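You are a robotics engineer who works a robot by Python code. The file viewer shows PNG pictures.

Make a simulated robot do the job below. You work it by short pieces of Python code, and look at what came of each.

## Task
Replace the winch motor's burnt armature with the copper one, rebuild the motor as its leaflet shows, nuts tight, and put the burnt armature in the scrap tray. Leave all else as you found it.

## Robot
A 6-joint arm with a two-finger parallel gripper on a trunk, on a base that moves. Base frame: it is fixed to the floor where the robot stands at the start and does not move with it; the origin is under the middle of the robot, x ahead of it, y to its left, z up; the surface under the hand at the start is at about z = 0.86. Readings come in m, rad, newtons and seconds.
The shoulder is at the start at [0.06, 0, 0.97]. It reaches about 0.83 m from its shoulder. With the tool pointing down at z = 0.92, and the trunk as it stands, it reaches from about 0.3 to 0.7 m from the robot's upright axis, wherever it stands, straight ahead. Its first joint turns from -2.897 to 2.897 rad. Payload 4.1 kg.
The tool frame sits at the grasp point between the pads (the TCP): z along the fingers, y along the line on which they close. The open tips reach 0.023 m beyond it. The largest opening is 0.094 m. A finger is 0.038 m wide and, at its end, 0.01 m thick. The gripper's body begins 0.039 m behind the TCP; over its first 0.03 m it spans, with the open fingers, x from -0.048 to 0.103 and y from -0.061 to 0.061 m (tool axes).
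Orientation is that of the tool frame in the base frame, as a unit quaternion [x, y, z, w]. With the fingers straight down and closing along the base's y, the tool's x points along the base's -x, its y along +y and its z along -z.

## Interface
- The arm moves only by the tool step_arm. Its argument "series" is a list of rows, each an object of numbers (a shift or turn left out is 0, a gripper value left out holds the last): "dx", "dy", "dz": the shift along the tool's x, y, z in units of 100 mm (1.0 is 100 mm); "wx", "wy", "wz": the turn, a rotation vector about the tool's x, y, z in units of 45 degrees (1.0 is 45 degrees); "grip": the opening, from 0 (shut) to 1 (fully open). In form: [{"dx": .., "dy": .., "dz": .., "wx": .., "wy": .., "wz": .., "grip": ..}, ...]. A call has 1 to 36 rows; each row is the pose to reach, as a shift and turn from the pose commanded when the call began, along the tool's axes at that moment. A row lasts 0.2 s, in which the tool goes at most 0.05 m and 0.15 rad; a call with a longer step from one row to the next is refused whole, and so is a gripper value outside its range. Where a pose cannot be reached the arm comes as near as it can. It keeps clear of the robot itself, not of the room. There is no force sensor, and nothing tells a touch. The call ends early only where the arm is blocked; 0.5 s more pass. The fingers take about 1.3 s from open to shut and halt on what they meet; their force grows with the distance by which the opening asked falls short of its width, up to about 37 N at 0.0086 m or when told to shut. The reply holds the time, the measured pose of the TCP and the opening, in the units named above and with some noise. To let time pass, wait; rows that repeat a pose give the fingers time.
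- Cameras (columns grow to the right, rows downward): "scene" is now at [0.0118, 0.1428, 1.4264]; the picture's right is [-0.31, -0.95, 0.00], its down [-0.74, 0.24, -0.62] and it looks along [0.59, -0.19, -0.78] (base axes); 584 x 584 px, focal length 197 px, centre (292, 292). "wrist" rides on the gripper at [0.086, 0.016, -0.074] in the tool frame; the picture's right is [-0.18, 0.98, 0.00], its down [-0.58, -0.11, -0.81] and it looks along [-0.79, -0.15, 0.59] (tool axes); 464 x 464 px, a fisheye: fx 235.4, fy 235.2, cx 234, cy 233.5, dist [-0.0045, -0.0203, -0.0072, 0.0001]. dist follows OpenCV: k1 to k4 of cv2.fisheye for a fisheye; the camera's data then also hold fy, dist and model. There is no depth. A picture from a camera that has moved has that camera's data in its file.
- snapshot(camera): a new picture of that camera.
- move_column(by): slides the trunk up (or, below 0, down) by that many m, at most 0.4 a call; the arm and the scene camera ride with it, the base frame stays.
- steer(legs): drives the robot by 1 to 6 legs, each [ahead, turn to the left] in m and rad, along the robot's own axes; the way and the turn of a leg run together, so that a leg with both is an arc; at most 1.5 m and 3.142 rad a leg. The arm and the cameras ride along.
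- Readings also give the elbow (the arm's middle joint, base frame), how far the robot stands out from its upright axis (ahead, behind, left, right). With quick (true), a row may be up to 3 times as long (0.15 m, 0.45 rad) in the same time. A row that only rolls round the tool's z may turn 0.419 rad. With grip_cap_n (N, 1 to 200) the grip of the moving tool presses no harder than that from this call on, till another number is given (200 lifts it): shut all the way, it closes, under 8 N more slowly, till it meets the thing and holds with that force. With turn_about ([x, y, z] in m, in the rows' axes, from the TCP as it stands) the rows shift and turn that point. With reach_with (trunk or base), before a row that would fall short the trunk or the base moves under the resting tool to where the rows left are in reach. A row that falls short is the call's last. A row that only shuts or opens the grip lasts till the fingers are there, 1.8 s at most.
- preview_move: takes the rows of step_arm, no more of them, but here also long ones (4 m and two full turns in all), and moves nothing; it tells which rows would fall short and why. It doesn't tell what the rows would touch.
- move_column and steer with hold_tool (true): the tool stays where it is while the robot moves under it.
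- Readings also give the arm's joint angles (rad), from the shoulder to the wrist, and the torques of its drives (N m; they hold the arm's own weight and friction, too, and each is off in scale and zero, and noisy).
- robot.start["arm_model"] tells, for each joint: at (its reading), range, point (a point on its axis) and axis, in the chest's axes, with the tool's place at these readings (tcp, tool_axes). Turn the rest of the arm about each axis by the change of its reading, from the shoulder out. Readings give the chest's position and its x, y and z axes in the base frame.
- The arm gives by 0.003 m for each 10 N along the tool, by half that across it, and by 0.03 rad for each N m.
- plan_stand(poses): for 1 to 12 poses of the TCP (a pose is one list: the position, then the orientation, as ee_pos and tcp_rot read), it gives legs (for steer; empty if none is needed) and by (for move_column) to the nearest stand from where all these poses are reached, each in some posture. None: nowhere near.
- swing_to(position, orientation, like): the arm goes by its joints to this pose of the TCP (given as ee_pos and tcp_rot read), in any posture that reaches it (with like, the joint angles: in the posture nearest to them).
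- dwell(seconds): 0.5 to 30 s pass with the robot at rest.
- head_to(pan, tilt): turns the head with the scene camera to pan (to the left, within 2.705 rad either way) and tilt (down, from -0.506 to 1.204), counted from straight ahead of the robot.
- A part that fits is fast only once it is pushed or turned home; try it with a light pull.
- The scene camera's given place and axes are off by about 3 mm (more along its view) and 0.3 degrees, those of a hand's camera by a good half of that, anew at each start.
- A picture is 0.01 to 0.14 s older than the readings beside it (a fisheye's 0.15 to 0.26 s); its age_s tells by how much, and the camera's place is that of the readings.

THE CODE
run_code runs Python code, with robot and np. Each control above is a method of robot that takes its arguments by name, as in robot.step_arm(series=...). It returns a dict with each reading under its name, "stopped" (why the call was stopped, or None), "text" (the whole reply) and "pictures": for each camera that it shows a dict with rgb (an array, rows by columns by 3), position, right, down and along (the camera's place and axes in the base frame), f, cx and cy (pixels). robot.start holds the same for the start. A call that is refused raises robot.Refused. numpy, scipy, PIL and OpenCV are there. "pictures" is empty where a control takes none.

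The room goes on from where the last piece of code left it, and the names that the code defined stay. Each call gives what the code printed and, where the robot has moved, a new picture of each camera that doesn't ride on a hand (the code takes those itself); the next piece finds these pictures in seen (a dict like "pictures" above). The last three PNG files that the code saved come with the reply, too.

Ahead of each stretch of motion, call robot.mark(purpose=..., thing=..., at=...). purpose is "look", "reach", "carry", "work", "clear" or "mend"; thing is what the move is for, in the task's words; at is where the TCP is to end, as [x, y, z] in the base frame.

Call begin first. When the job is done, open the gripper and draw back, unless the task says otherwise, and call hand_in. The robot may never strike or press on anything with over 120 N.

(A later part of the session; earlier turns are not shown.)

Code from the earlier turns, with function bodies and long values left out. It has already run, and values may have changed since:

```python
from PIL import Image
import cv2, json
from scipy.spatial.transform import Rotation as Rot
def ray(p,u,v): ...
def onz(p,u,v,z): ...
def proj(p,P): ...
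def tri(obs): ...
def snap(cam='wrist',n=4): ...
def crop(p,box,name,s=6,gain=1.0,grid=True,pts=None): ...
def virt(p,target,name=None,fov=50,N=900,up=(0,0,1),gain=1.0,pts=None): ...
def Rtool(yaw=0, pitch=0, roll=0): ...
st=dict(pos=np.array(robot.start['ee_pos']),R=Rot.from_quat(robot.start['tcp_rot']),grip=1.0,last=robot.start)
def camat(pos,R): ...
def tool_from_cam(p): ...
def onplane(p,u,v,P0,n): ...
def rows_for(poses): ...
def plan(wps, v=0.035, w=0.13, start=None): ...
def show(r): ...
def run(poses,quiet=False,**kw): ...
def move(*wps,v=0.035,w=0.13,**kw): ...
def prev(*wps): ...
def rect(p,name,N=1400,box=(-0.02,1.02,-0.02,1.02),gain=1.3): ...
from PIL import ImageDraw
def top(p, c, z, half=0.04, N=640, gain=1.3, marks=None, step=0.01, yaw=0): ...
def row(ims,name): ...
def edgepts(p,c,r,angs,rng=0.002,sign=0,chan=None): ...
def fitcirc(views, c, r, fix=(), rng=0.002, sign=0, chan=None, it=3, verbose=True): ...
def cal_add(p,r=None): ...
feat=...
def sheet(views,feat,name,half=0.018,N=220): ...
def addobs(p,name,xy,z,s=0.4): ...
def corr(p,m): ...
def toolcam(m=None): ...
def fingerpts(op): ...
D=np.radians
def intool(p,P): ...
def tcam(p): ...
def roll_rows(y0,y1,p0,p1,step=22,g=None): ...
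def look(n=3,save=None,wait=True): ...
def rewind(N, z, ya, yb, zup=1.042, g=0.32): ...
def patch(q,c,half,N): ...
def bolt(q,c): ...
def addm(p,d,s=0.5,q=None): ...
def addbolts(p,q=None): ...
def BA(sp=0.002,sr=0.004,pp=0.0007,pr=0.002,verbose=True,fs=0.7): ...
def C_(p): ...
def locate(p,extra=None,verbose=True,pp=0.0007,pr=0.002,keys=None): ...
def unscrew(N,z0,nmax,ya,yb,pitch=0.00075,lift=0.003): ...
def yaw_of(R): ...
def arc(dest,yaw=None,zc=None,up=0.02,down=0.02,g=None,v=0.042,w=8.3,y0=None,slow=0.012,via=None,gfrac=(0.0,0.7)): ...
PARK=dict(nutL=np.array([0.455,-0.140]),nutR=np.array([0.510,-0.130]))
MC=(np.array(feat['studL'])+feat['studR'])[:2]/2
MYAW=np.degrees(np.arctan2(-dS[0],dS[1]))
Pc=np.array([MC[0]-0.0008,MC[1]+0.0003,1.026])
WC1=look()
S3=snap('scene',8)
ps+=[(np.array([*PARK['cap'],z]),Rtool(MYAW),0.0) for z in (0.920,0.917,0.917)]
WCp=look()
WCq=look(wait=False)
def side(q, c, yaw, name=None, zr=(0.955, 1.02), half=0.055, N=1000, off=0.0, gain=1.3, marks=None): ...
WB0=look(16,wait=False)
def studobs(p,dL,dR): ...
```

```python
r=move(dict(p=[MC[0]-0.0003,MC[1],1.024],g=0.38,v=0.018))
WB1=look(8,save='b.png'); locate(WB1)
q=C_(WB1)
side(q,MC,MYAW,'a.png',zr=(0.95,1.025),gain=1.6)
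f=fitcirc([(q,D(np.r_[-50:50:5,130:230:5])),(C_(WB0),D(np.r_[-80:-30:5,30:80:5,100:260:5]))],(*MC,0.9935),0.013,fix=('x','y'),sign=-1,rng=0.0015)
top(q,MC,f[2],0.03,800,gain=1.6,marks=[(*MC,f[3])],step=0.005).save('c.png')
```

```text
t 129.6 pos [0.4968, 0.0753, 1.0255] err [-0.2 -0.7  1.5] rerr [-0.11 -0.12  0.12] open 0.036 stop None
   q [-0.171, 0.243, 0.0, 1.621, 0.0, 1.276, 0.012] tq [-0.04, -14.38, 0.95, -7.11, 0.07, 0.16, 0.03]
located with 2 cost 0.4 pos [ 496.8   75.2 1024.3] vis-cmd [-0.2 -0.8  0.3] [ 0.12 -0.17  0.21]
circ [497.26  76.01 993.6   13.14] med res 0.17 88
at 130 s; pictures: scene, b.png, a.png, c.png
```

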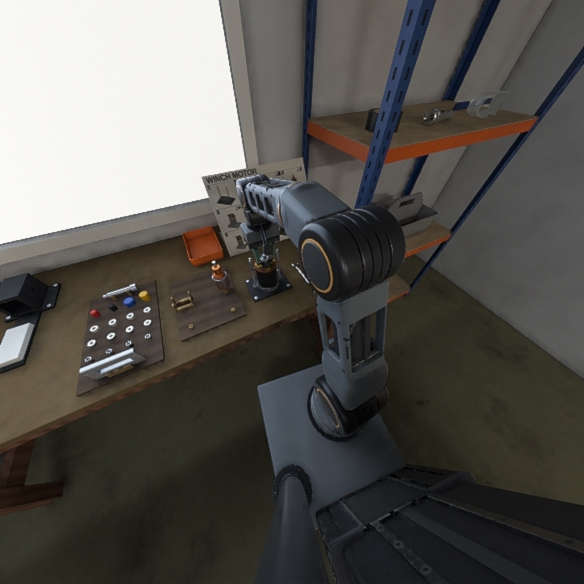

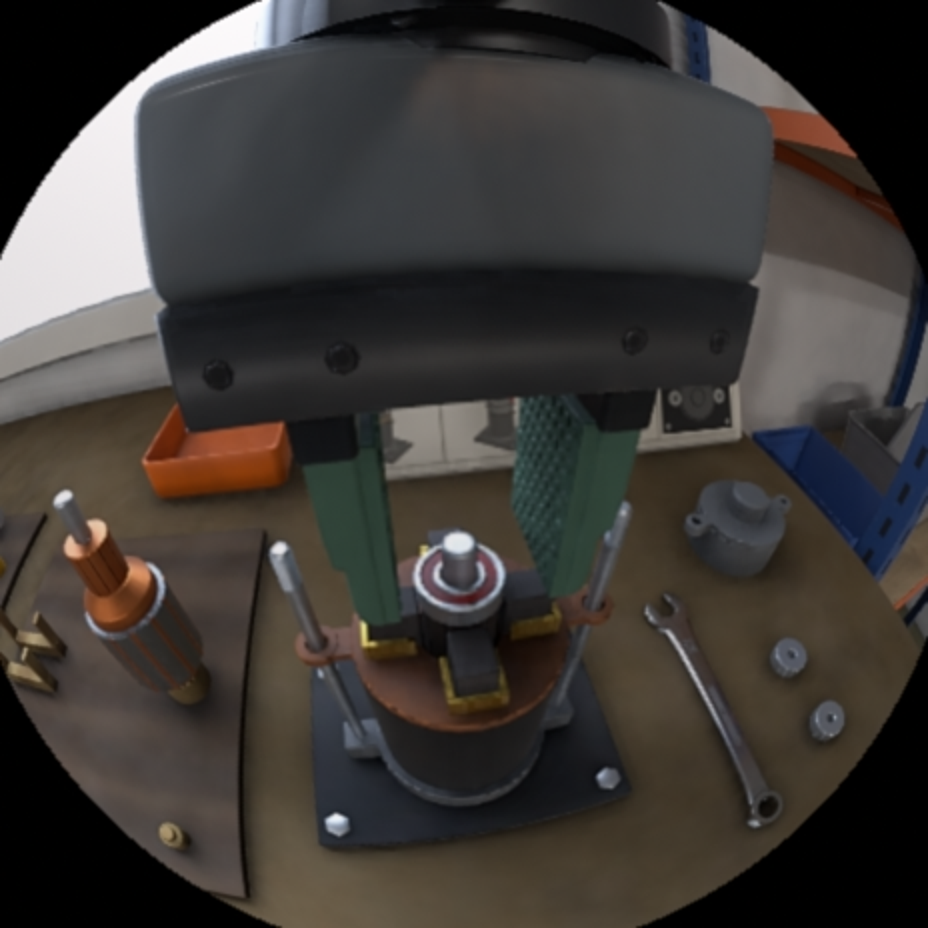

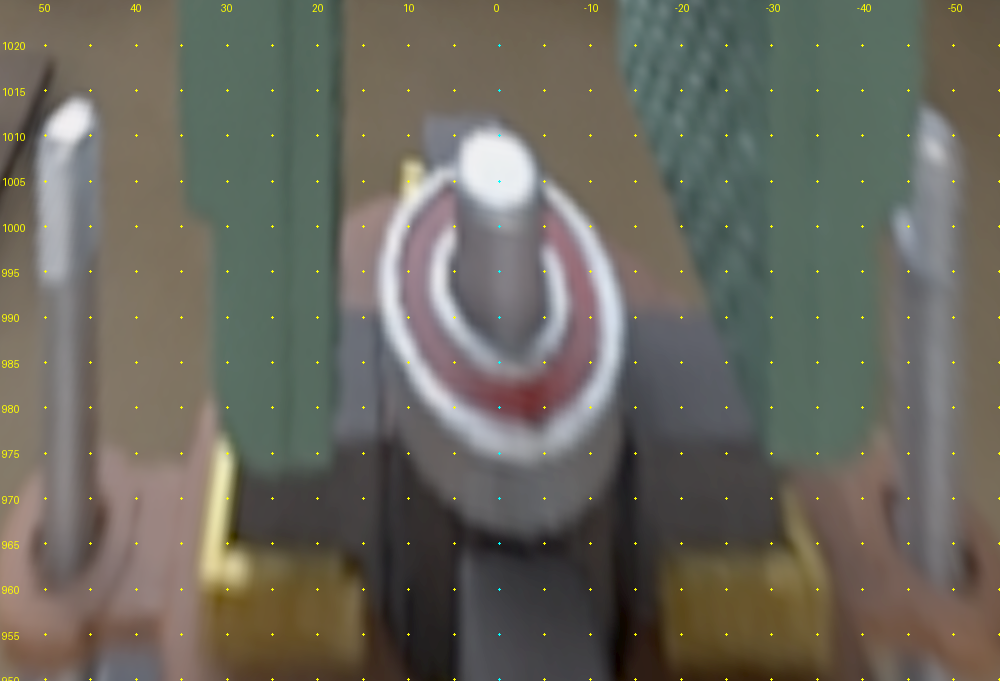

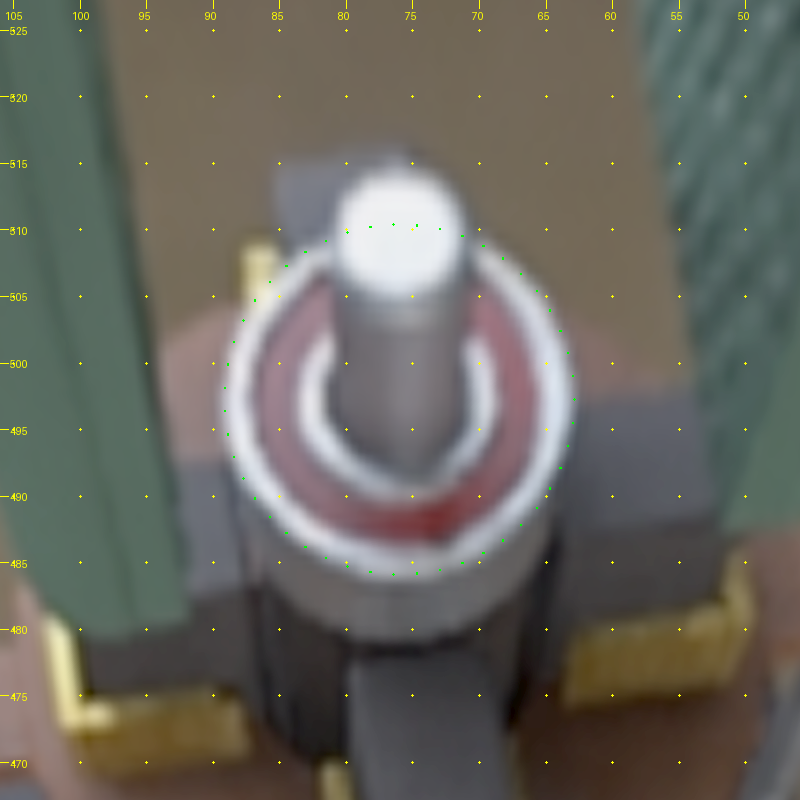

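```python
Pb=np.array([MC[0]-0.0002,MC[1]+0.0004,1.0093])
r=move(dict(p=Pb,n=3,hold=1),dict(g=0.0))
WBg=look(); locate(WBg)
PARK['bearing']=np.array([0.412,0.283])
robot.mark(purpose='carry',thing='bearing',at=[*PARK['bearing'],0.889])
r=move(dict(p=Pb+[0,0,0.008],n=3))
WB2=look(); locate(WB2); show(st['last'])
row([top(tcam(w),(0,0),0.0158,0.03,600,gain=1.6,marks=[(0,0,0.013)]) for w in (WBg,WB2)],'a.png')
row([side(C_(w),MC,MYAW,zr=(0.95,1.025),gain=1.6,N=700) for w in (WBg,WB2)],'b.png')
```

```text
t 131.7 pos [0.4981, 0.0761, 1.01] err [ 1.  -0.3  0.7] rerr [-0.11 -0.12  0.12] open 0.0249 stop None
   q [-0.171, 0.257, 0.0, 1.648, 0.0, 1.236, 0.012] tq [0.13, -14.35, 0.93, -6.87, -0.01, 0.1, 0.03]
located with 2 cost 2.2 pos [ 497.8   75.1 1009.8] vis-cmd [ 0.8 -1.3  0.5] [ 0.18 -0.08  0.2 ]
t 133.1 pos [0.4979, 0.0754, 1.0181] err [ 0.8 -1.   0.8] rerr [-0.11 -0.12  0.12] open 0.0249 stop None
   q [-0.173, 0.251, 0.0, 1.632, 0.0, 1.257, 0.014] tq [0.28, -13.69, 0.94, -7.13, 0.06, 0.16, 0.0]
located with 2 cost 1.4 pos [ 497.7   76.  1017.2] vis-cmd [ 0.6 -0.4 -0.1] [ 0.06 -0.06  0.24]
t 133.8 pos [0.498, 0.0753, 1.0179] err [ 0.9 -1.1  0.6] rerr [-0.11 -0.12  0.12] open 0.0249 stop None
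   q [-0.171, 0.251, 0.0, 1.632, 0.0, 1.257, 0.014] tq [0.12, -14.18, 1.02, -6.92, 0.05, 0.12, 0.01]
at 134 s; pictures: scene, a.png, b.png
```

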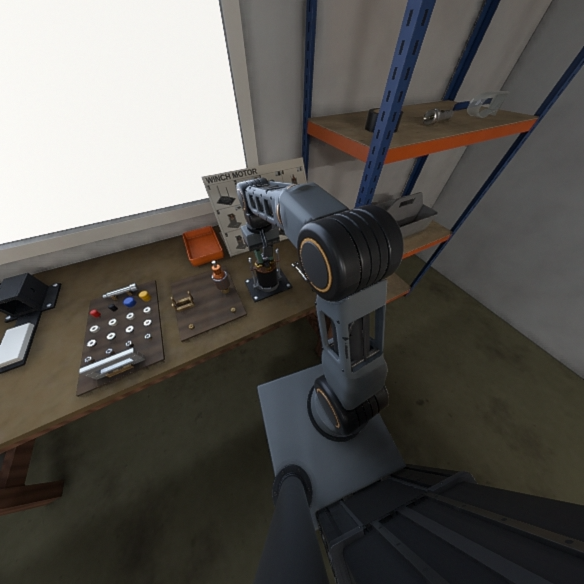

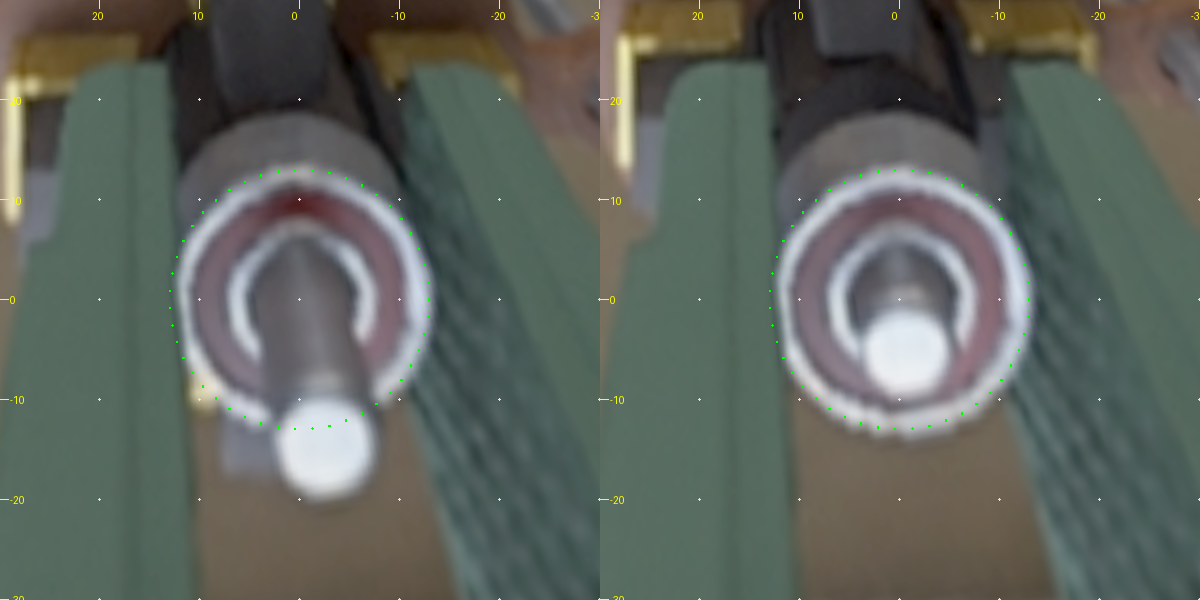

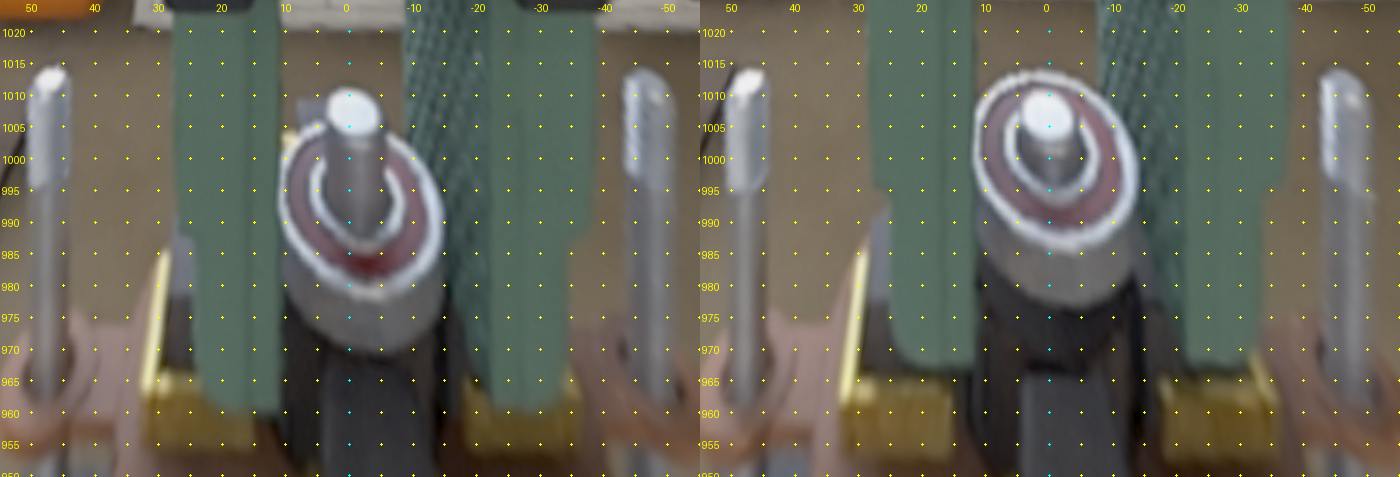

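```python
ps=arc([*PARK['bearing'],0.897],zc=1.06,up=0.027,down=0.03,slow=0.01)
ps+=[(np.array([*PARK['bearing'],z]),Rtool(MYAW),0.0) for z in (0.893,0.8905,0.8895,0.8895)]
r=run(ps)
WBp=look(save='b.png')
row([top(tcam(WBp),(0,0),0.0158,0.03,500,gain=1.6,marks=[(0,0,0.013)]),top(C_(WBp),(0.414,0.2157),0.880,0.02,500)],'a.png')
```

```text
t 137.9 pos [0.4138, 0.2836, 0.8926] err [1.8 0.6 3.1] rerr [0.11 0.01 0.12] open 0.0249 stop None
   q [-0.675, 0.419, 0.0, 1.789, 0.003, 0.932, 0.515] tq [-0.07, -12.78, 0.96, -4.31, 0.08, -0.11, 0.06]
at 138 s; pictures: scene, b.png, a.png
```

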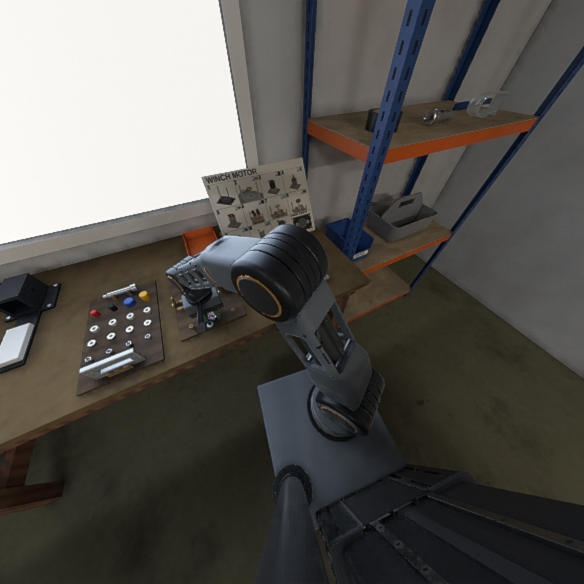

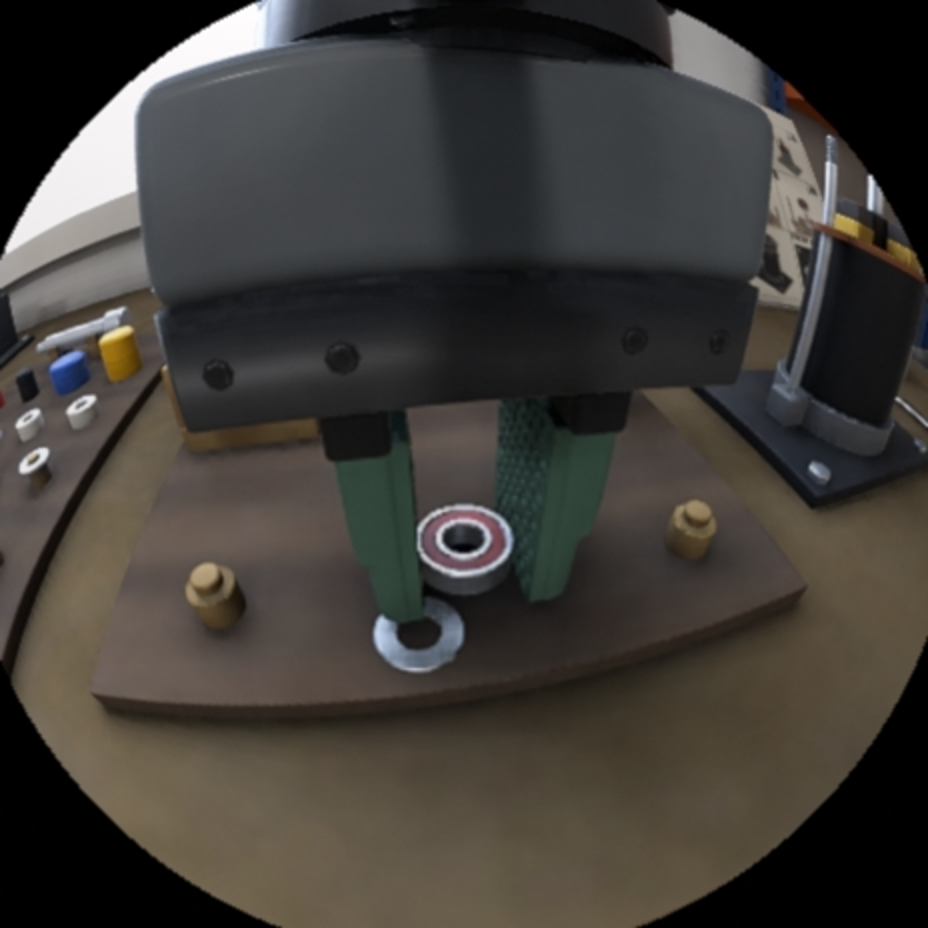

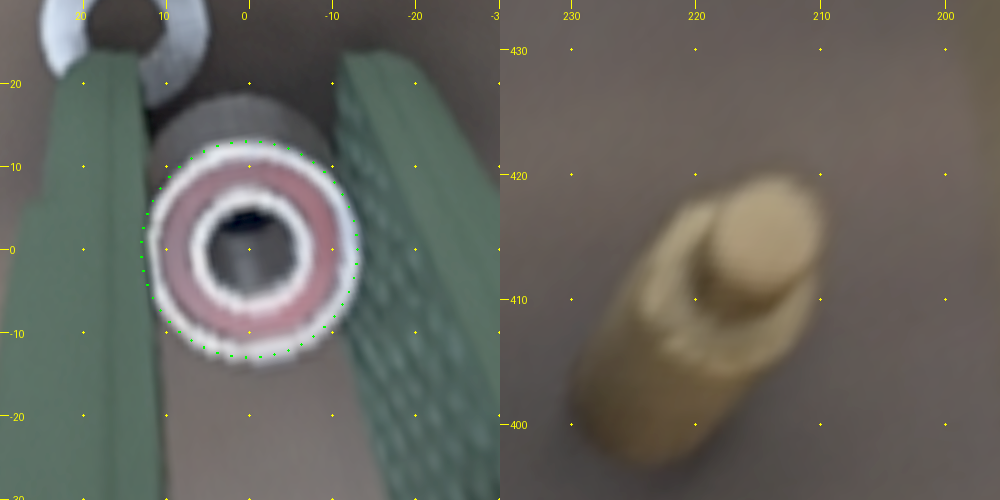

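```python
WBp=look(16,wait=False)
print(tool_from_cam(WBp)[0], st['last']['ee_pos'])
crop(WBp,(190,115,300,220),'a.png',9,1.6)
row([top(C_(WBp),(0.40,0.29),0.867,0.04,700,gain=1.5)],'b.png')
crop(WBp,(20,30,460,200),'c.png',3,1.6)
```

```text
[0.4118 0.2829 0.8924] [0.4138, 0.2836, 0.8926]
at 138 s; pictures: a.png, b.png, c.png
```

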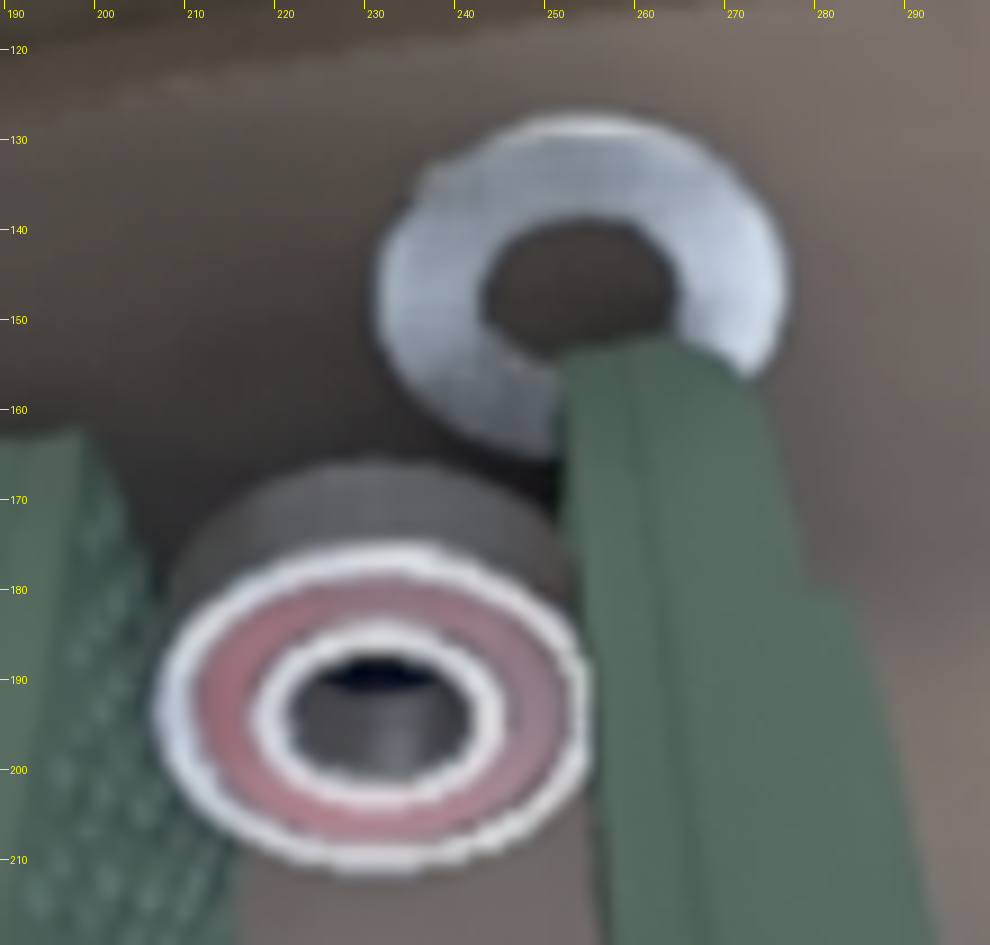

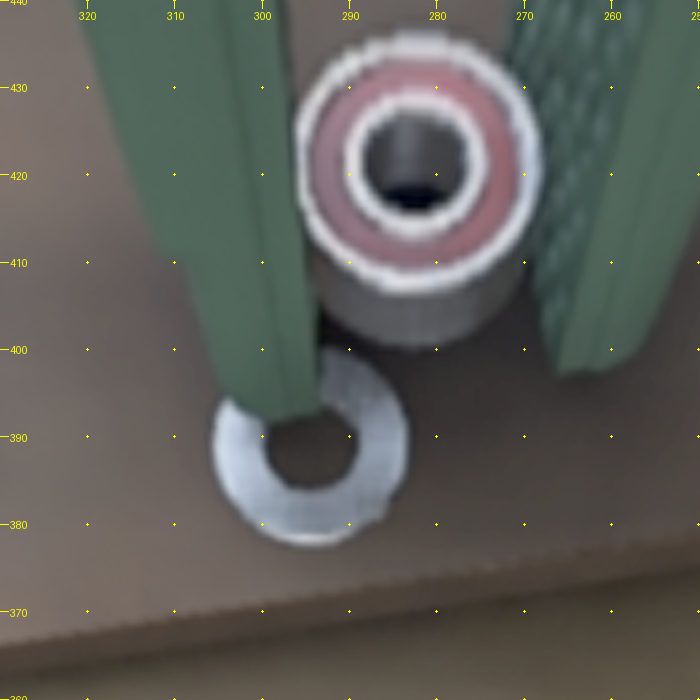

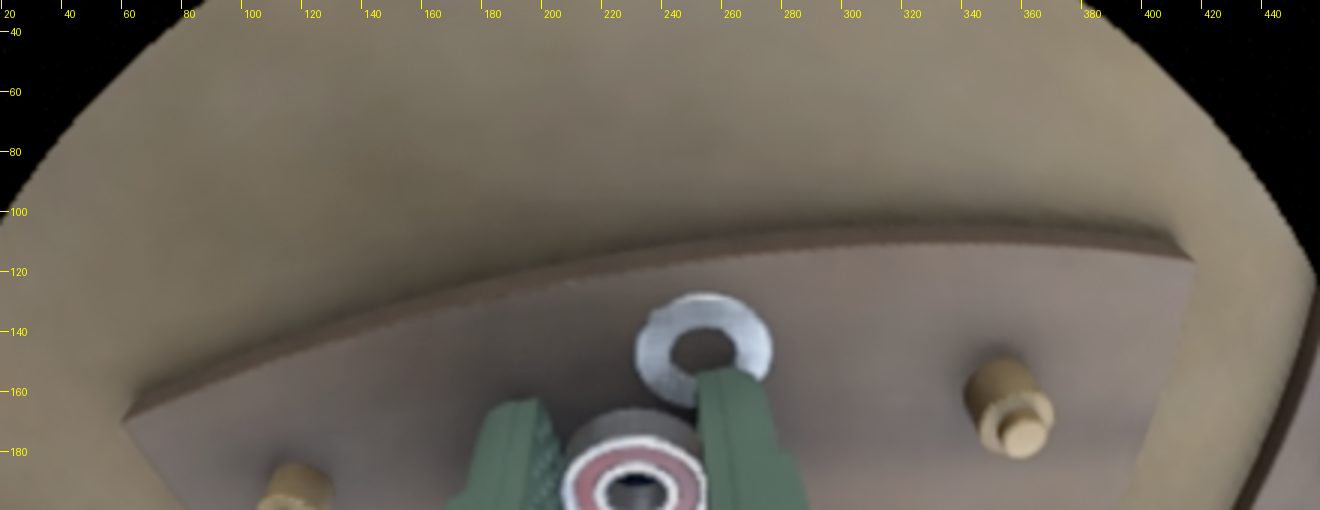

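```python
PARK['bearing']=np.array([0.4140,0.2160])
robot.mark(purpose='mend',thing='bearing',at=[*PARK['bearing'],0.901])
r=run(arc([PARK['bearing'][0]-0.0008,PARK['bearing'][1],0.910],zc=0.918,up=0.012,down=0.004,v=0.025))
w=look(6,save='b.png'); print(tool_from_cam(w)[0]); WBp2=w
row([top(tcam(w),(0,0),0.0285,0.025,600,gain=1.6,marks=[(0,0,0.004)],step=0.005),top(C_(w),(0.39,0.29),0.869,0.03,600,gain=1.5)],'a.png')
```

```text
t 140.1 pos [0.4135, 0.2165, 0.91] err [0.3 0.5 0. ] rerr [-0.1  -0.24  0.12] open 0.0249 stop None
   q [-0.55, 0.286, 0.0, 1.925, -0.002, 0.929, 0.391] tq [-0.42, -13.57, 0.93, -5.9, 0.09, 0.02, 0.09]
[0.4131 0.2171 0.91  ]
at 141 s; pictures: scene, b.png, a.png
```

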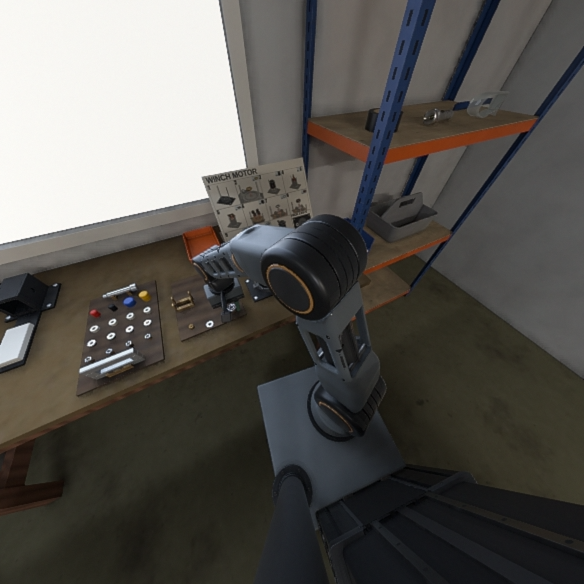

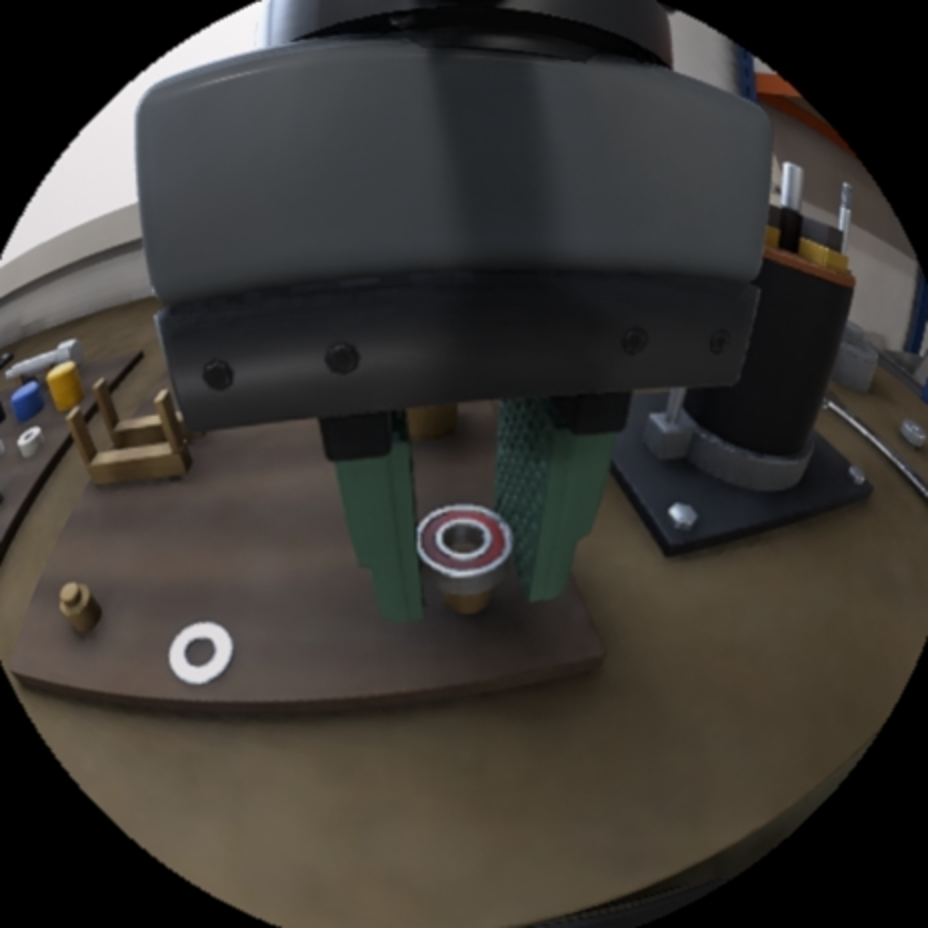

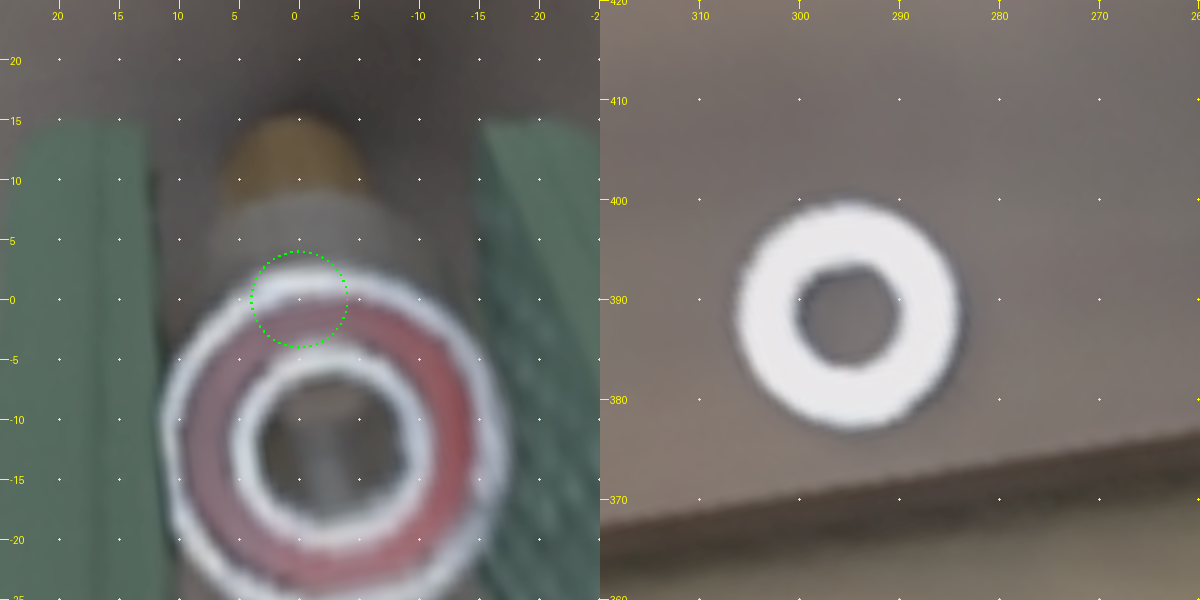

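```python
PARK['washer']=np.array([0.3883,0.295])
Pp=np.array([0.4138,0.2149,0.9008])
r=move(dict(p=Pp+[0,0,0.006]),dict(p=Pp,n=2,hold=1))
w=look(); WBp3=w; print(tool_from_cam(w)[0]); show(st['last'])
row([top(tcam(w),(0,0),0.0158,0.025,500,gain=1.6,marks=[(0,0,0.013)],step=0.005)],'a.png')
```

```text
t 141.5 pos [0.415, 0.2147, 0.9013] err [ 1.2 -0.2  0.5] rerr [ 0.02 -0.23  0.12] open 0.0249 stop None
   q [-0.546, 0.3, 0.0, 1.936, -0.002, 0.904, 0.387] tq [-0.17, -13.37, 1.1, -5.39, 0.1, 0.32, 0.01]
[0.4149 0.2143 0.9007]
t 142.0 pos [0.415, 0.2147, 0.9013] err [ 1.2 -0.2  0.5] rerr [ 0.02 -0.23  0.12] open 0.0249 stop None
   q [-0.546, 0.3, 0.0, 1.936, -0.002, 0.904, 0.387] tq [-0.15, -13.94, 1.08, -5.32, 0.16, 0.39, 0.02]
at 142 s; pictures: scene, a.png
```

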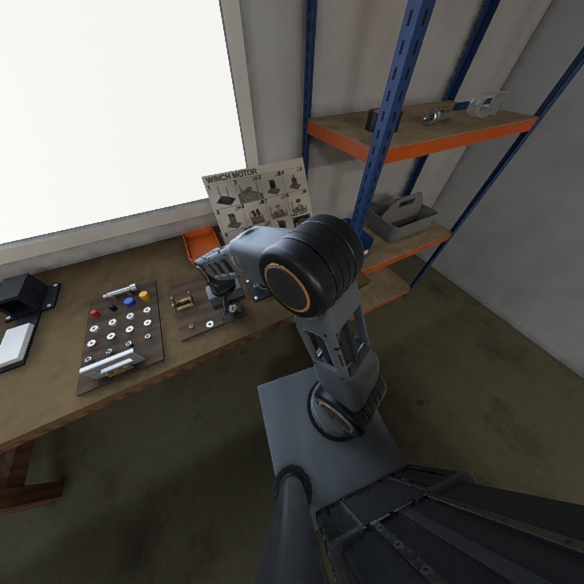

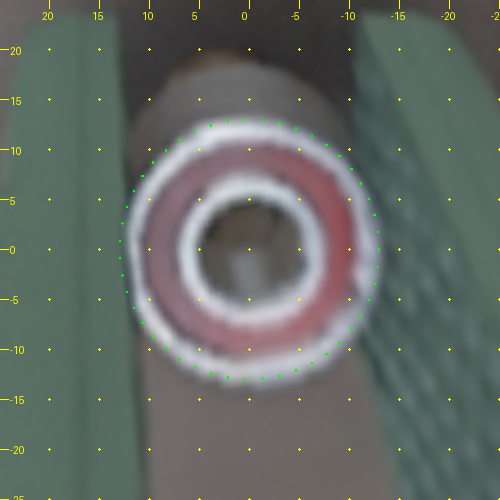

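```python
robot.mark(purpose='clear',thing='bearing',at=[*PARK['bearing'],0.93])
r=run([(st['pos'],st['R'],0.36)])
WBp4=look(wait=False)
def hd(yaw): return np.array([np.cos(D(yaw)),np.sin(D(yaw)),0])
def lat(yaw): return np.array([-np.sin(D(yaw)),np.cos(D(yaw)),0])
M3=np.array([*MC,0])
Pf=M3-0.031*hd(MYAW)+[0,0,1.022]
robot.mark(purpose='reach',thing='front brush',at=(Pf-[0,0,0.02]).tolist())
r=run(arc(Pf,zc=1.065,up=0.02,down=0.012,g=0.235,gfrac=(0.3,0.8)))
WF0=look(12,save='b.png'); locate(WF0)
row([top(tcam(WBp4),(0,0),0.0158,0.025,400,gain=1.6,marks=[(0,0,0.013)],step=0.005)],'c.png')
top(C_(WF0),MC-[0.005,0],0.9835,0.042,1000,gain=1.8,step=0.005).save('a.png')
```

```text
t 142.7 pos [0.413, 0.2161, 0.8996] err [-0.8  1.2 -1.2] rerr [-0.1  -0.24  0.12] open 0.0337 stop None
   q [-0.548, 0.298, 0.0, 1.937, -0.002, 0.902, 0.391] tq [0.15, -13.79, 0.87, -6.05, 0.14, 0.18, -0.02]
t 145.5 pos [0.4673, 0.0709, 1.022] err [ 0.7 -0.3  0. ] rerr [-0.02  0.23 -0.22] open 0.0216 stop None
   q [-0.171, 0.152, 0.0, 1.745, 0.0, 1.246, 0.017] tq [0.03, -12.78, 1.07, -7.01, 0.0, 0.09, 0.05]
located with 2 cost 2.1 pos [ 467.    70.  1022.5] vis-cmd [ 0.3 -1.2  0.5] [ 0.15  0.17 -0.2 ]
at 146 s; pictures: scene, b.png, c.png, a.png
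```

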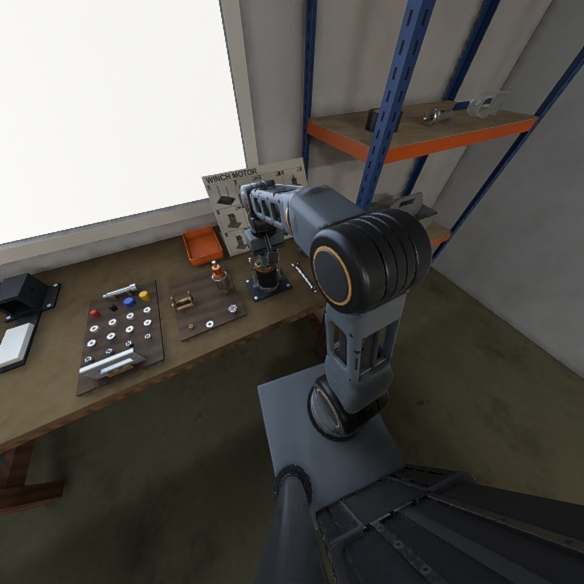

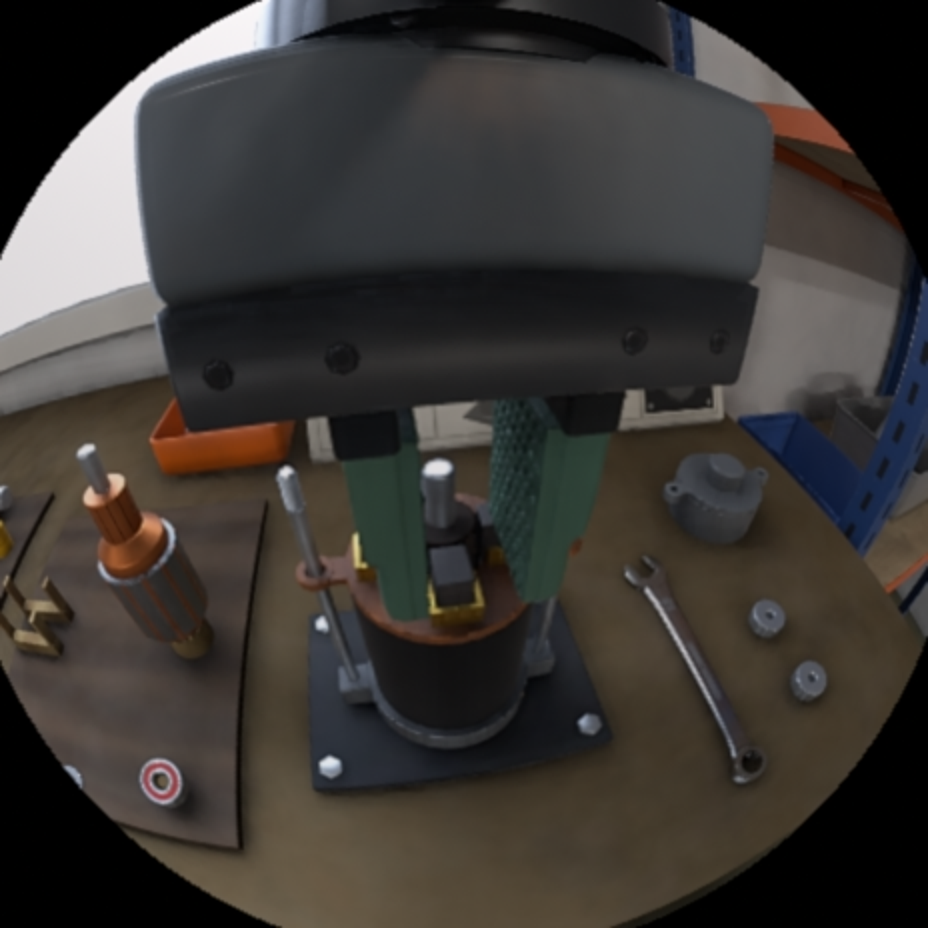

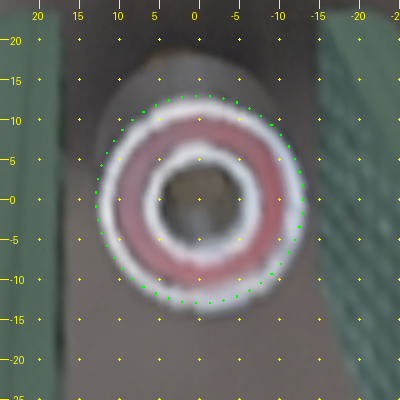

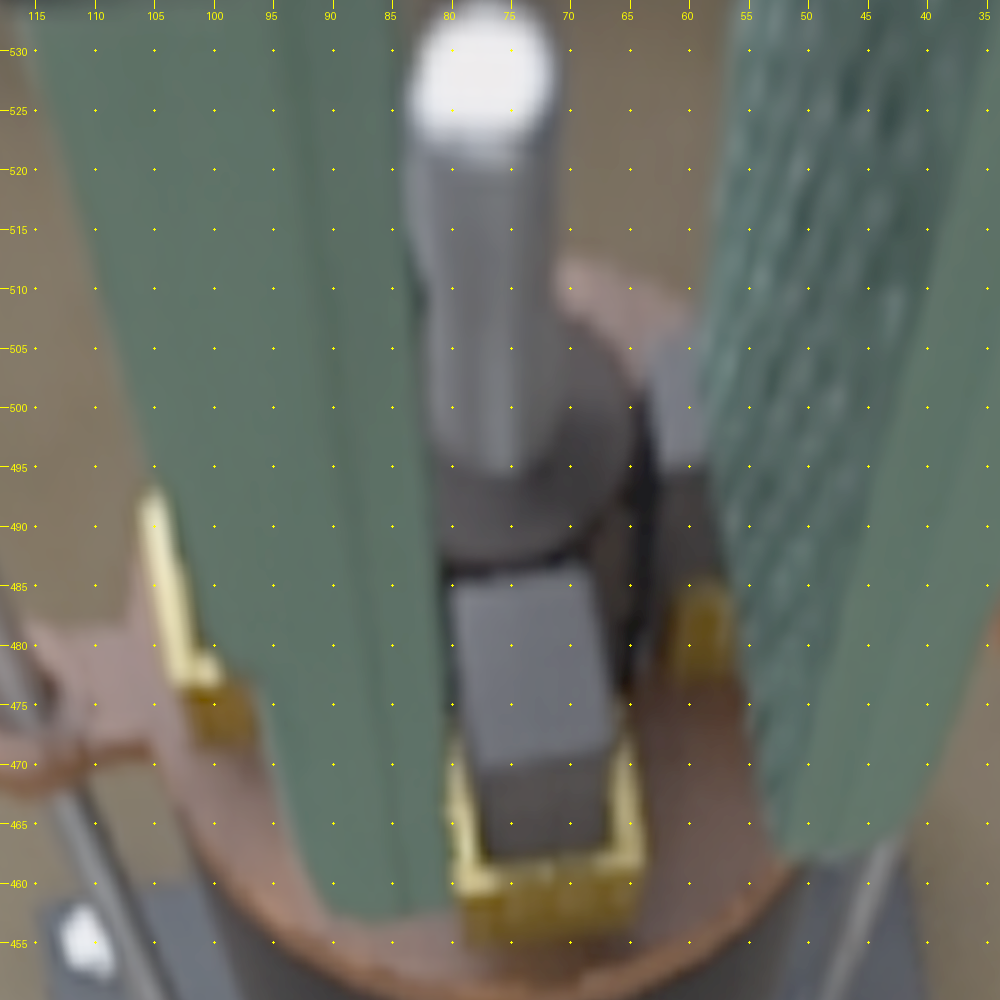

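```python
def frame(q,c,yaw):
    # camera expressed in a frame with origin c (xy), x along heading yaw
    Rz=Rot.from_euler('z',-yaw,degrees=True); o=dict(q)
    o['position']=Rz.apply(np.array(q['position'])-[c[0],c[1],0])
    for k in ('right','down','along'): o[k]=Rz.apply(q[k])
    return o
def MF(p,yaw=None): return frame(C_(p),MC,MYAW if yaw is None else yaw)
row([top(MF(p),(-0.003,0),0.9835,0.036,680,gain=1.8,step=0.005) for p in (WB0,WF0)],'a.png')
row([top(MF(p),(-0.003,0),0.9745,0.036,680,gain=1.8,step=0.005) for p in (WB0,WF0)],'b.png')
virt(C_(WBp2),[*MC,0.98],'c.png',fov=32,gain=1.8)
```

```text
at 146 s; pictures: a.png, b.png, c.png
```

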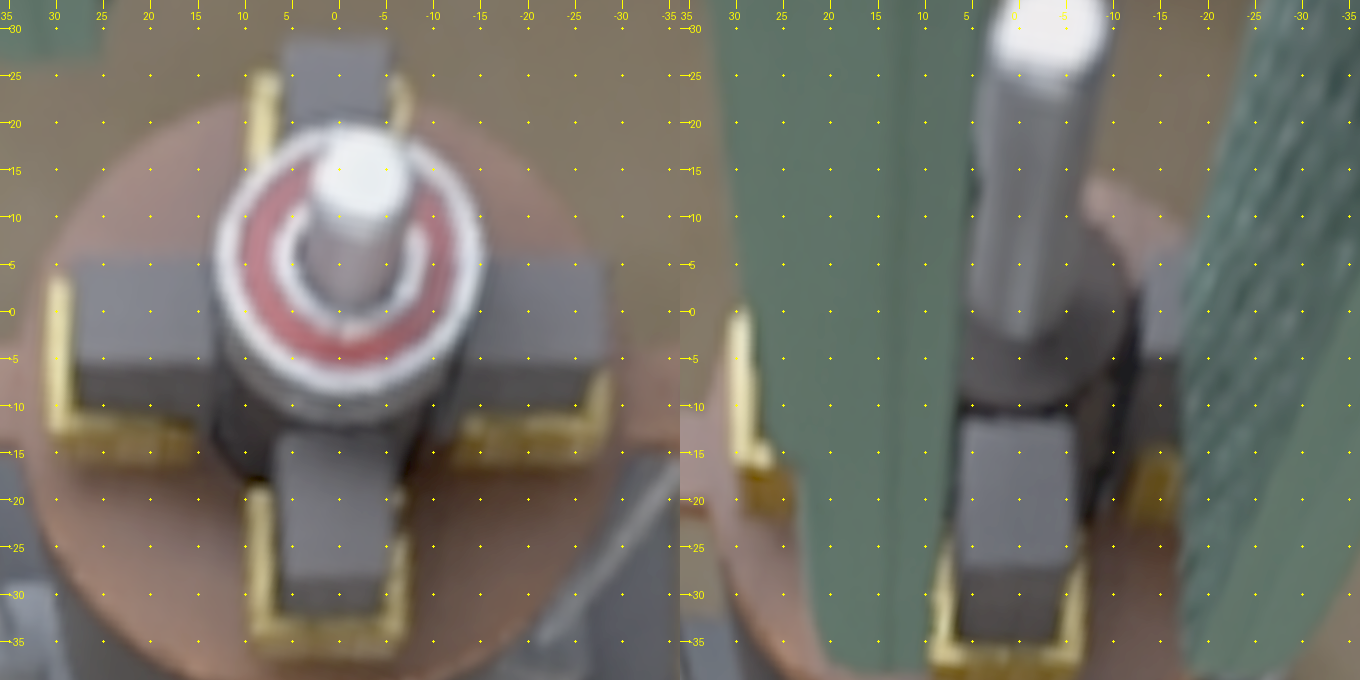

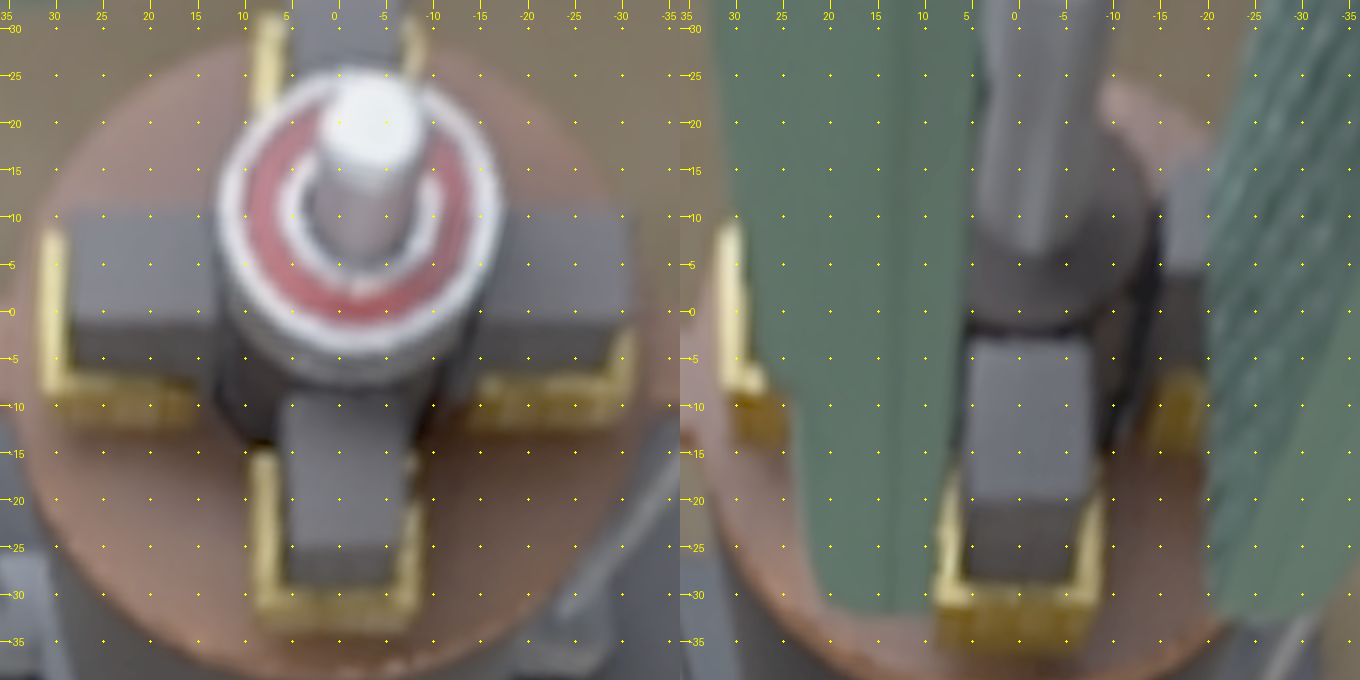

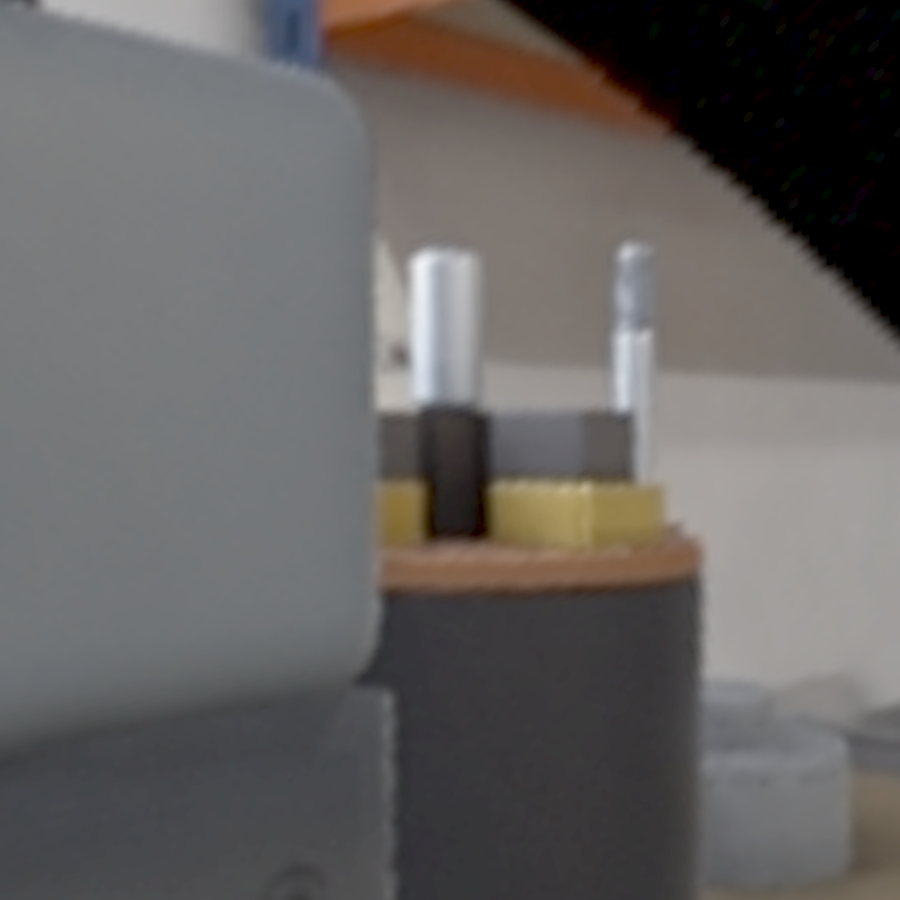

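```python
def mw_(x,y,z): return M3+x*hd(MYAW)+y*lat(MYAW)+np.array([0,0,z])
def err(p): return p['vis'][0]-p['cmd'][0]
BR={}
Pg=mw_(-0.0305,0,1.000)-err(WF0)*[0.7,0.8,0.5]
r=move(dict(p=Pg,n=3,hold=1),dict(g=0.0))
w=look(6); locate(w); BR['front']=dict(g=w,cmd=Pg)
PARK['front']=mw_(-0.115,0.06,0.892)
robot.mark(purpose='carry',thing='front brush',at=PARK['front'].tolist())
r=move(dict(p=Pg+[0,0,0.018],n=4))
w2=look(6,save='b.png'); locate(w2); BR['front']['up']=w2
row([top(MF(w),(-0.012,0),0.9838,0.028,600,gain=1.8,step=0.005),top(MF(w2),(-0.012,0),0.975,0.028,600,gain=1.8,step=0.005)],'a.png')
```

```text
t 147.6 pos [0.4676, 0.072, 1.0016] err [ 0.7 -0.2  1.8] rerr [-0.01  0.11 -0.22] open 0.0107 stop None
   q [-0.175, 0.171, 0.0, 1.789, 0.0, 1.185, 0.023] tq [0.13, -12.71, 0.89, -6.54, 0.07, 0.1, 0.02]
located with 2 cost 2.3 pos [ 467.3   71.5 1000.1] vis-cmd [ 0.3 -0.7  0.3] [ 0.08  0.08 -0.21]
t 149.3 pos [0.468, 0.0726, 1.0172] err [ 1.1  0.4 -0.6] rerr [-0.02  0.23 -0.22] open 0.0107 stop None
   q [-0.175, 0.157, 0.0, 1.754, 0.0, 1.234, 0.023] tq [-0.11, -12.96, 0.96, -7.11, 0.06, 0.22, 0.03]
located with 2 cost 0.5 pos [ 467.6   71.3 1017.5] vis-cmd [ 0.7 -0.9 -0.3] [ 0.13  0.17 -0.3 ]
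at 150 s; pictures: scene, b.png, a.png
```

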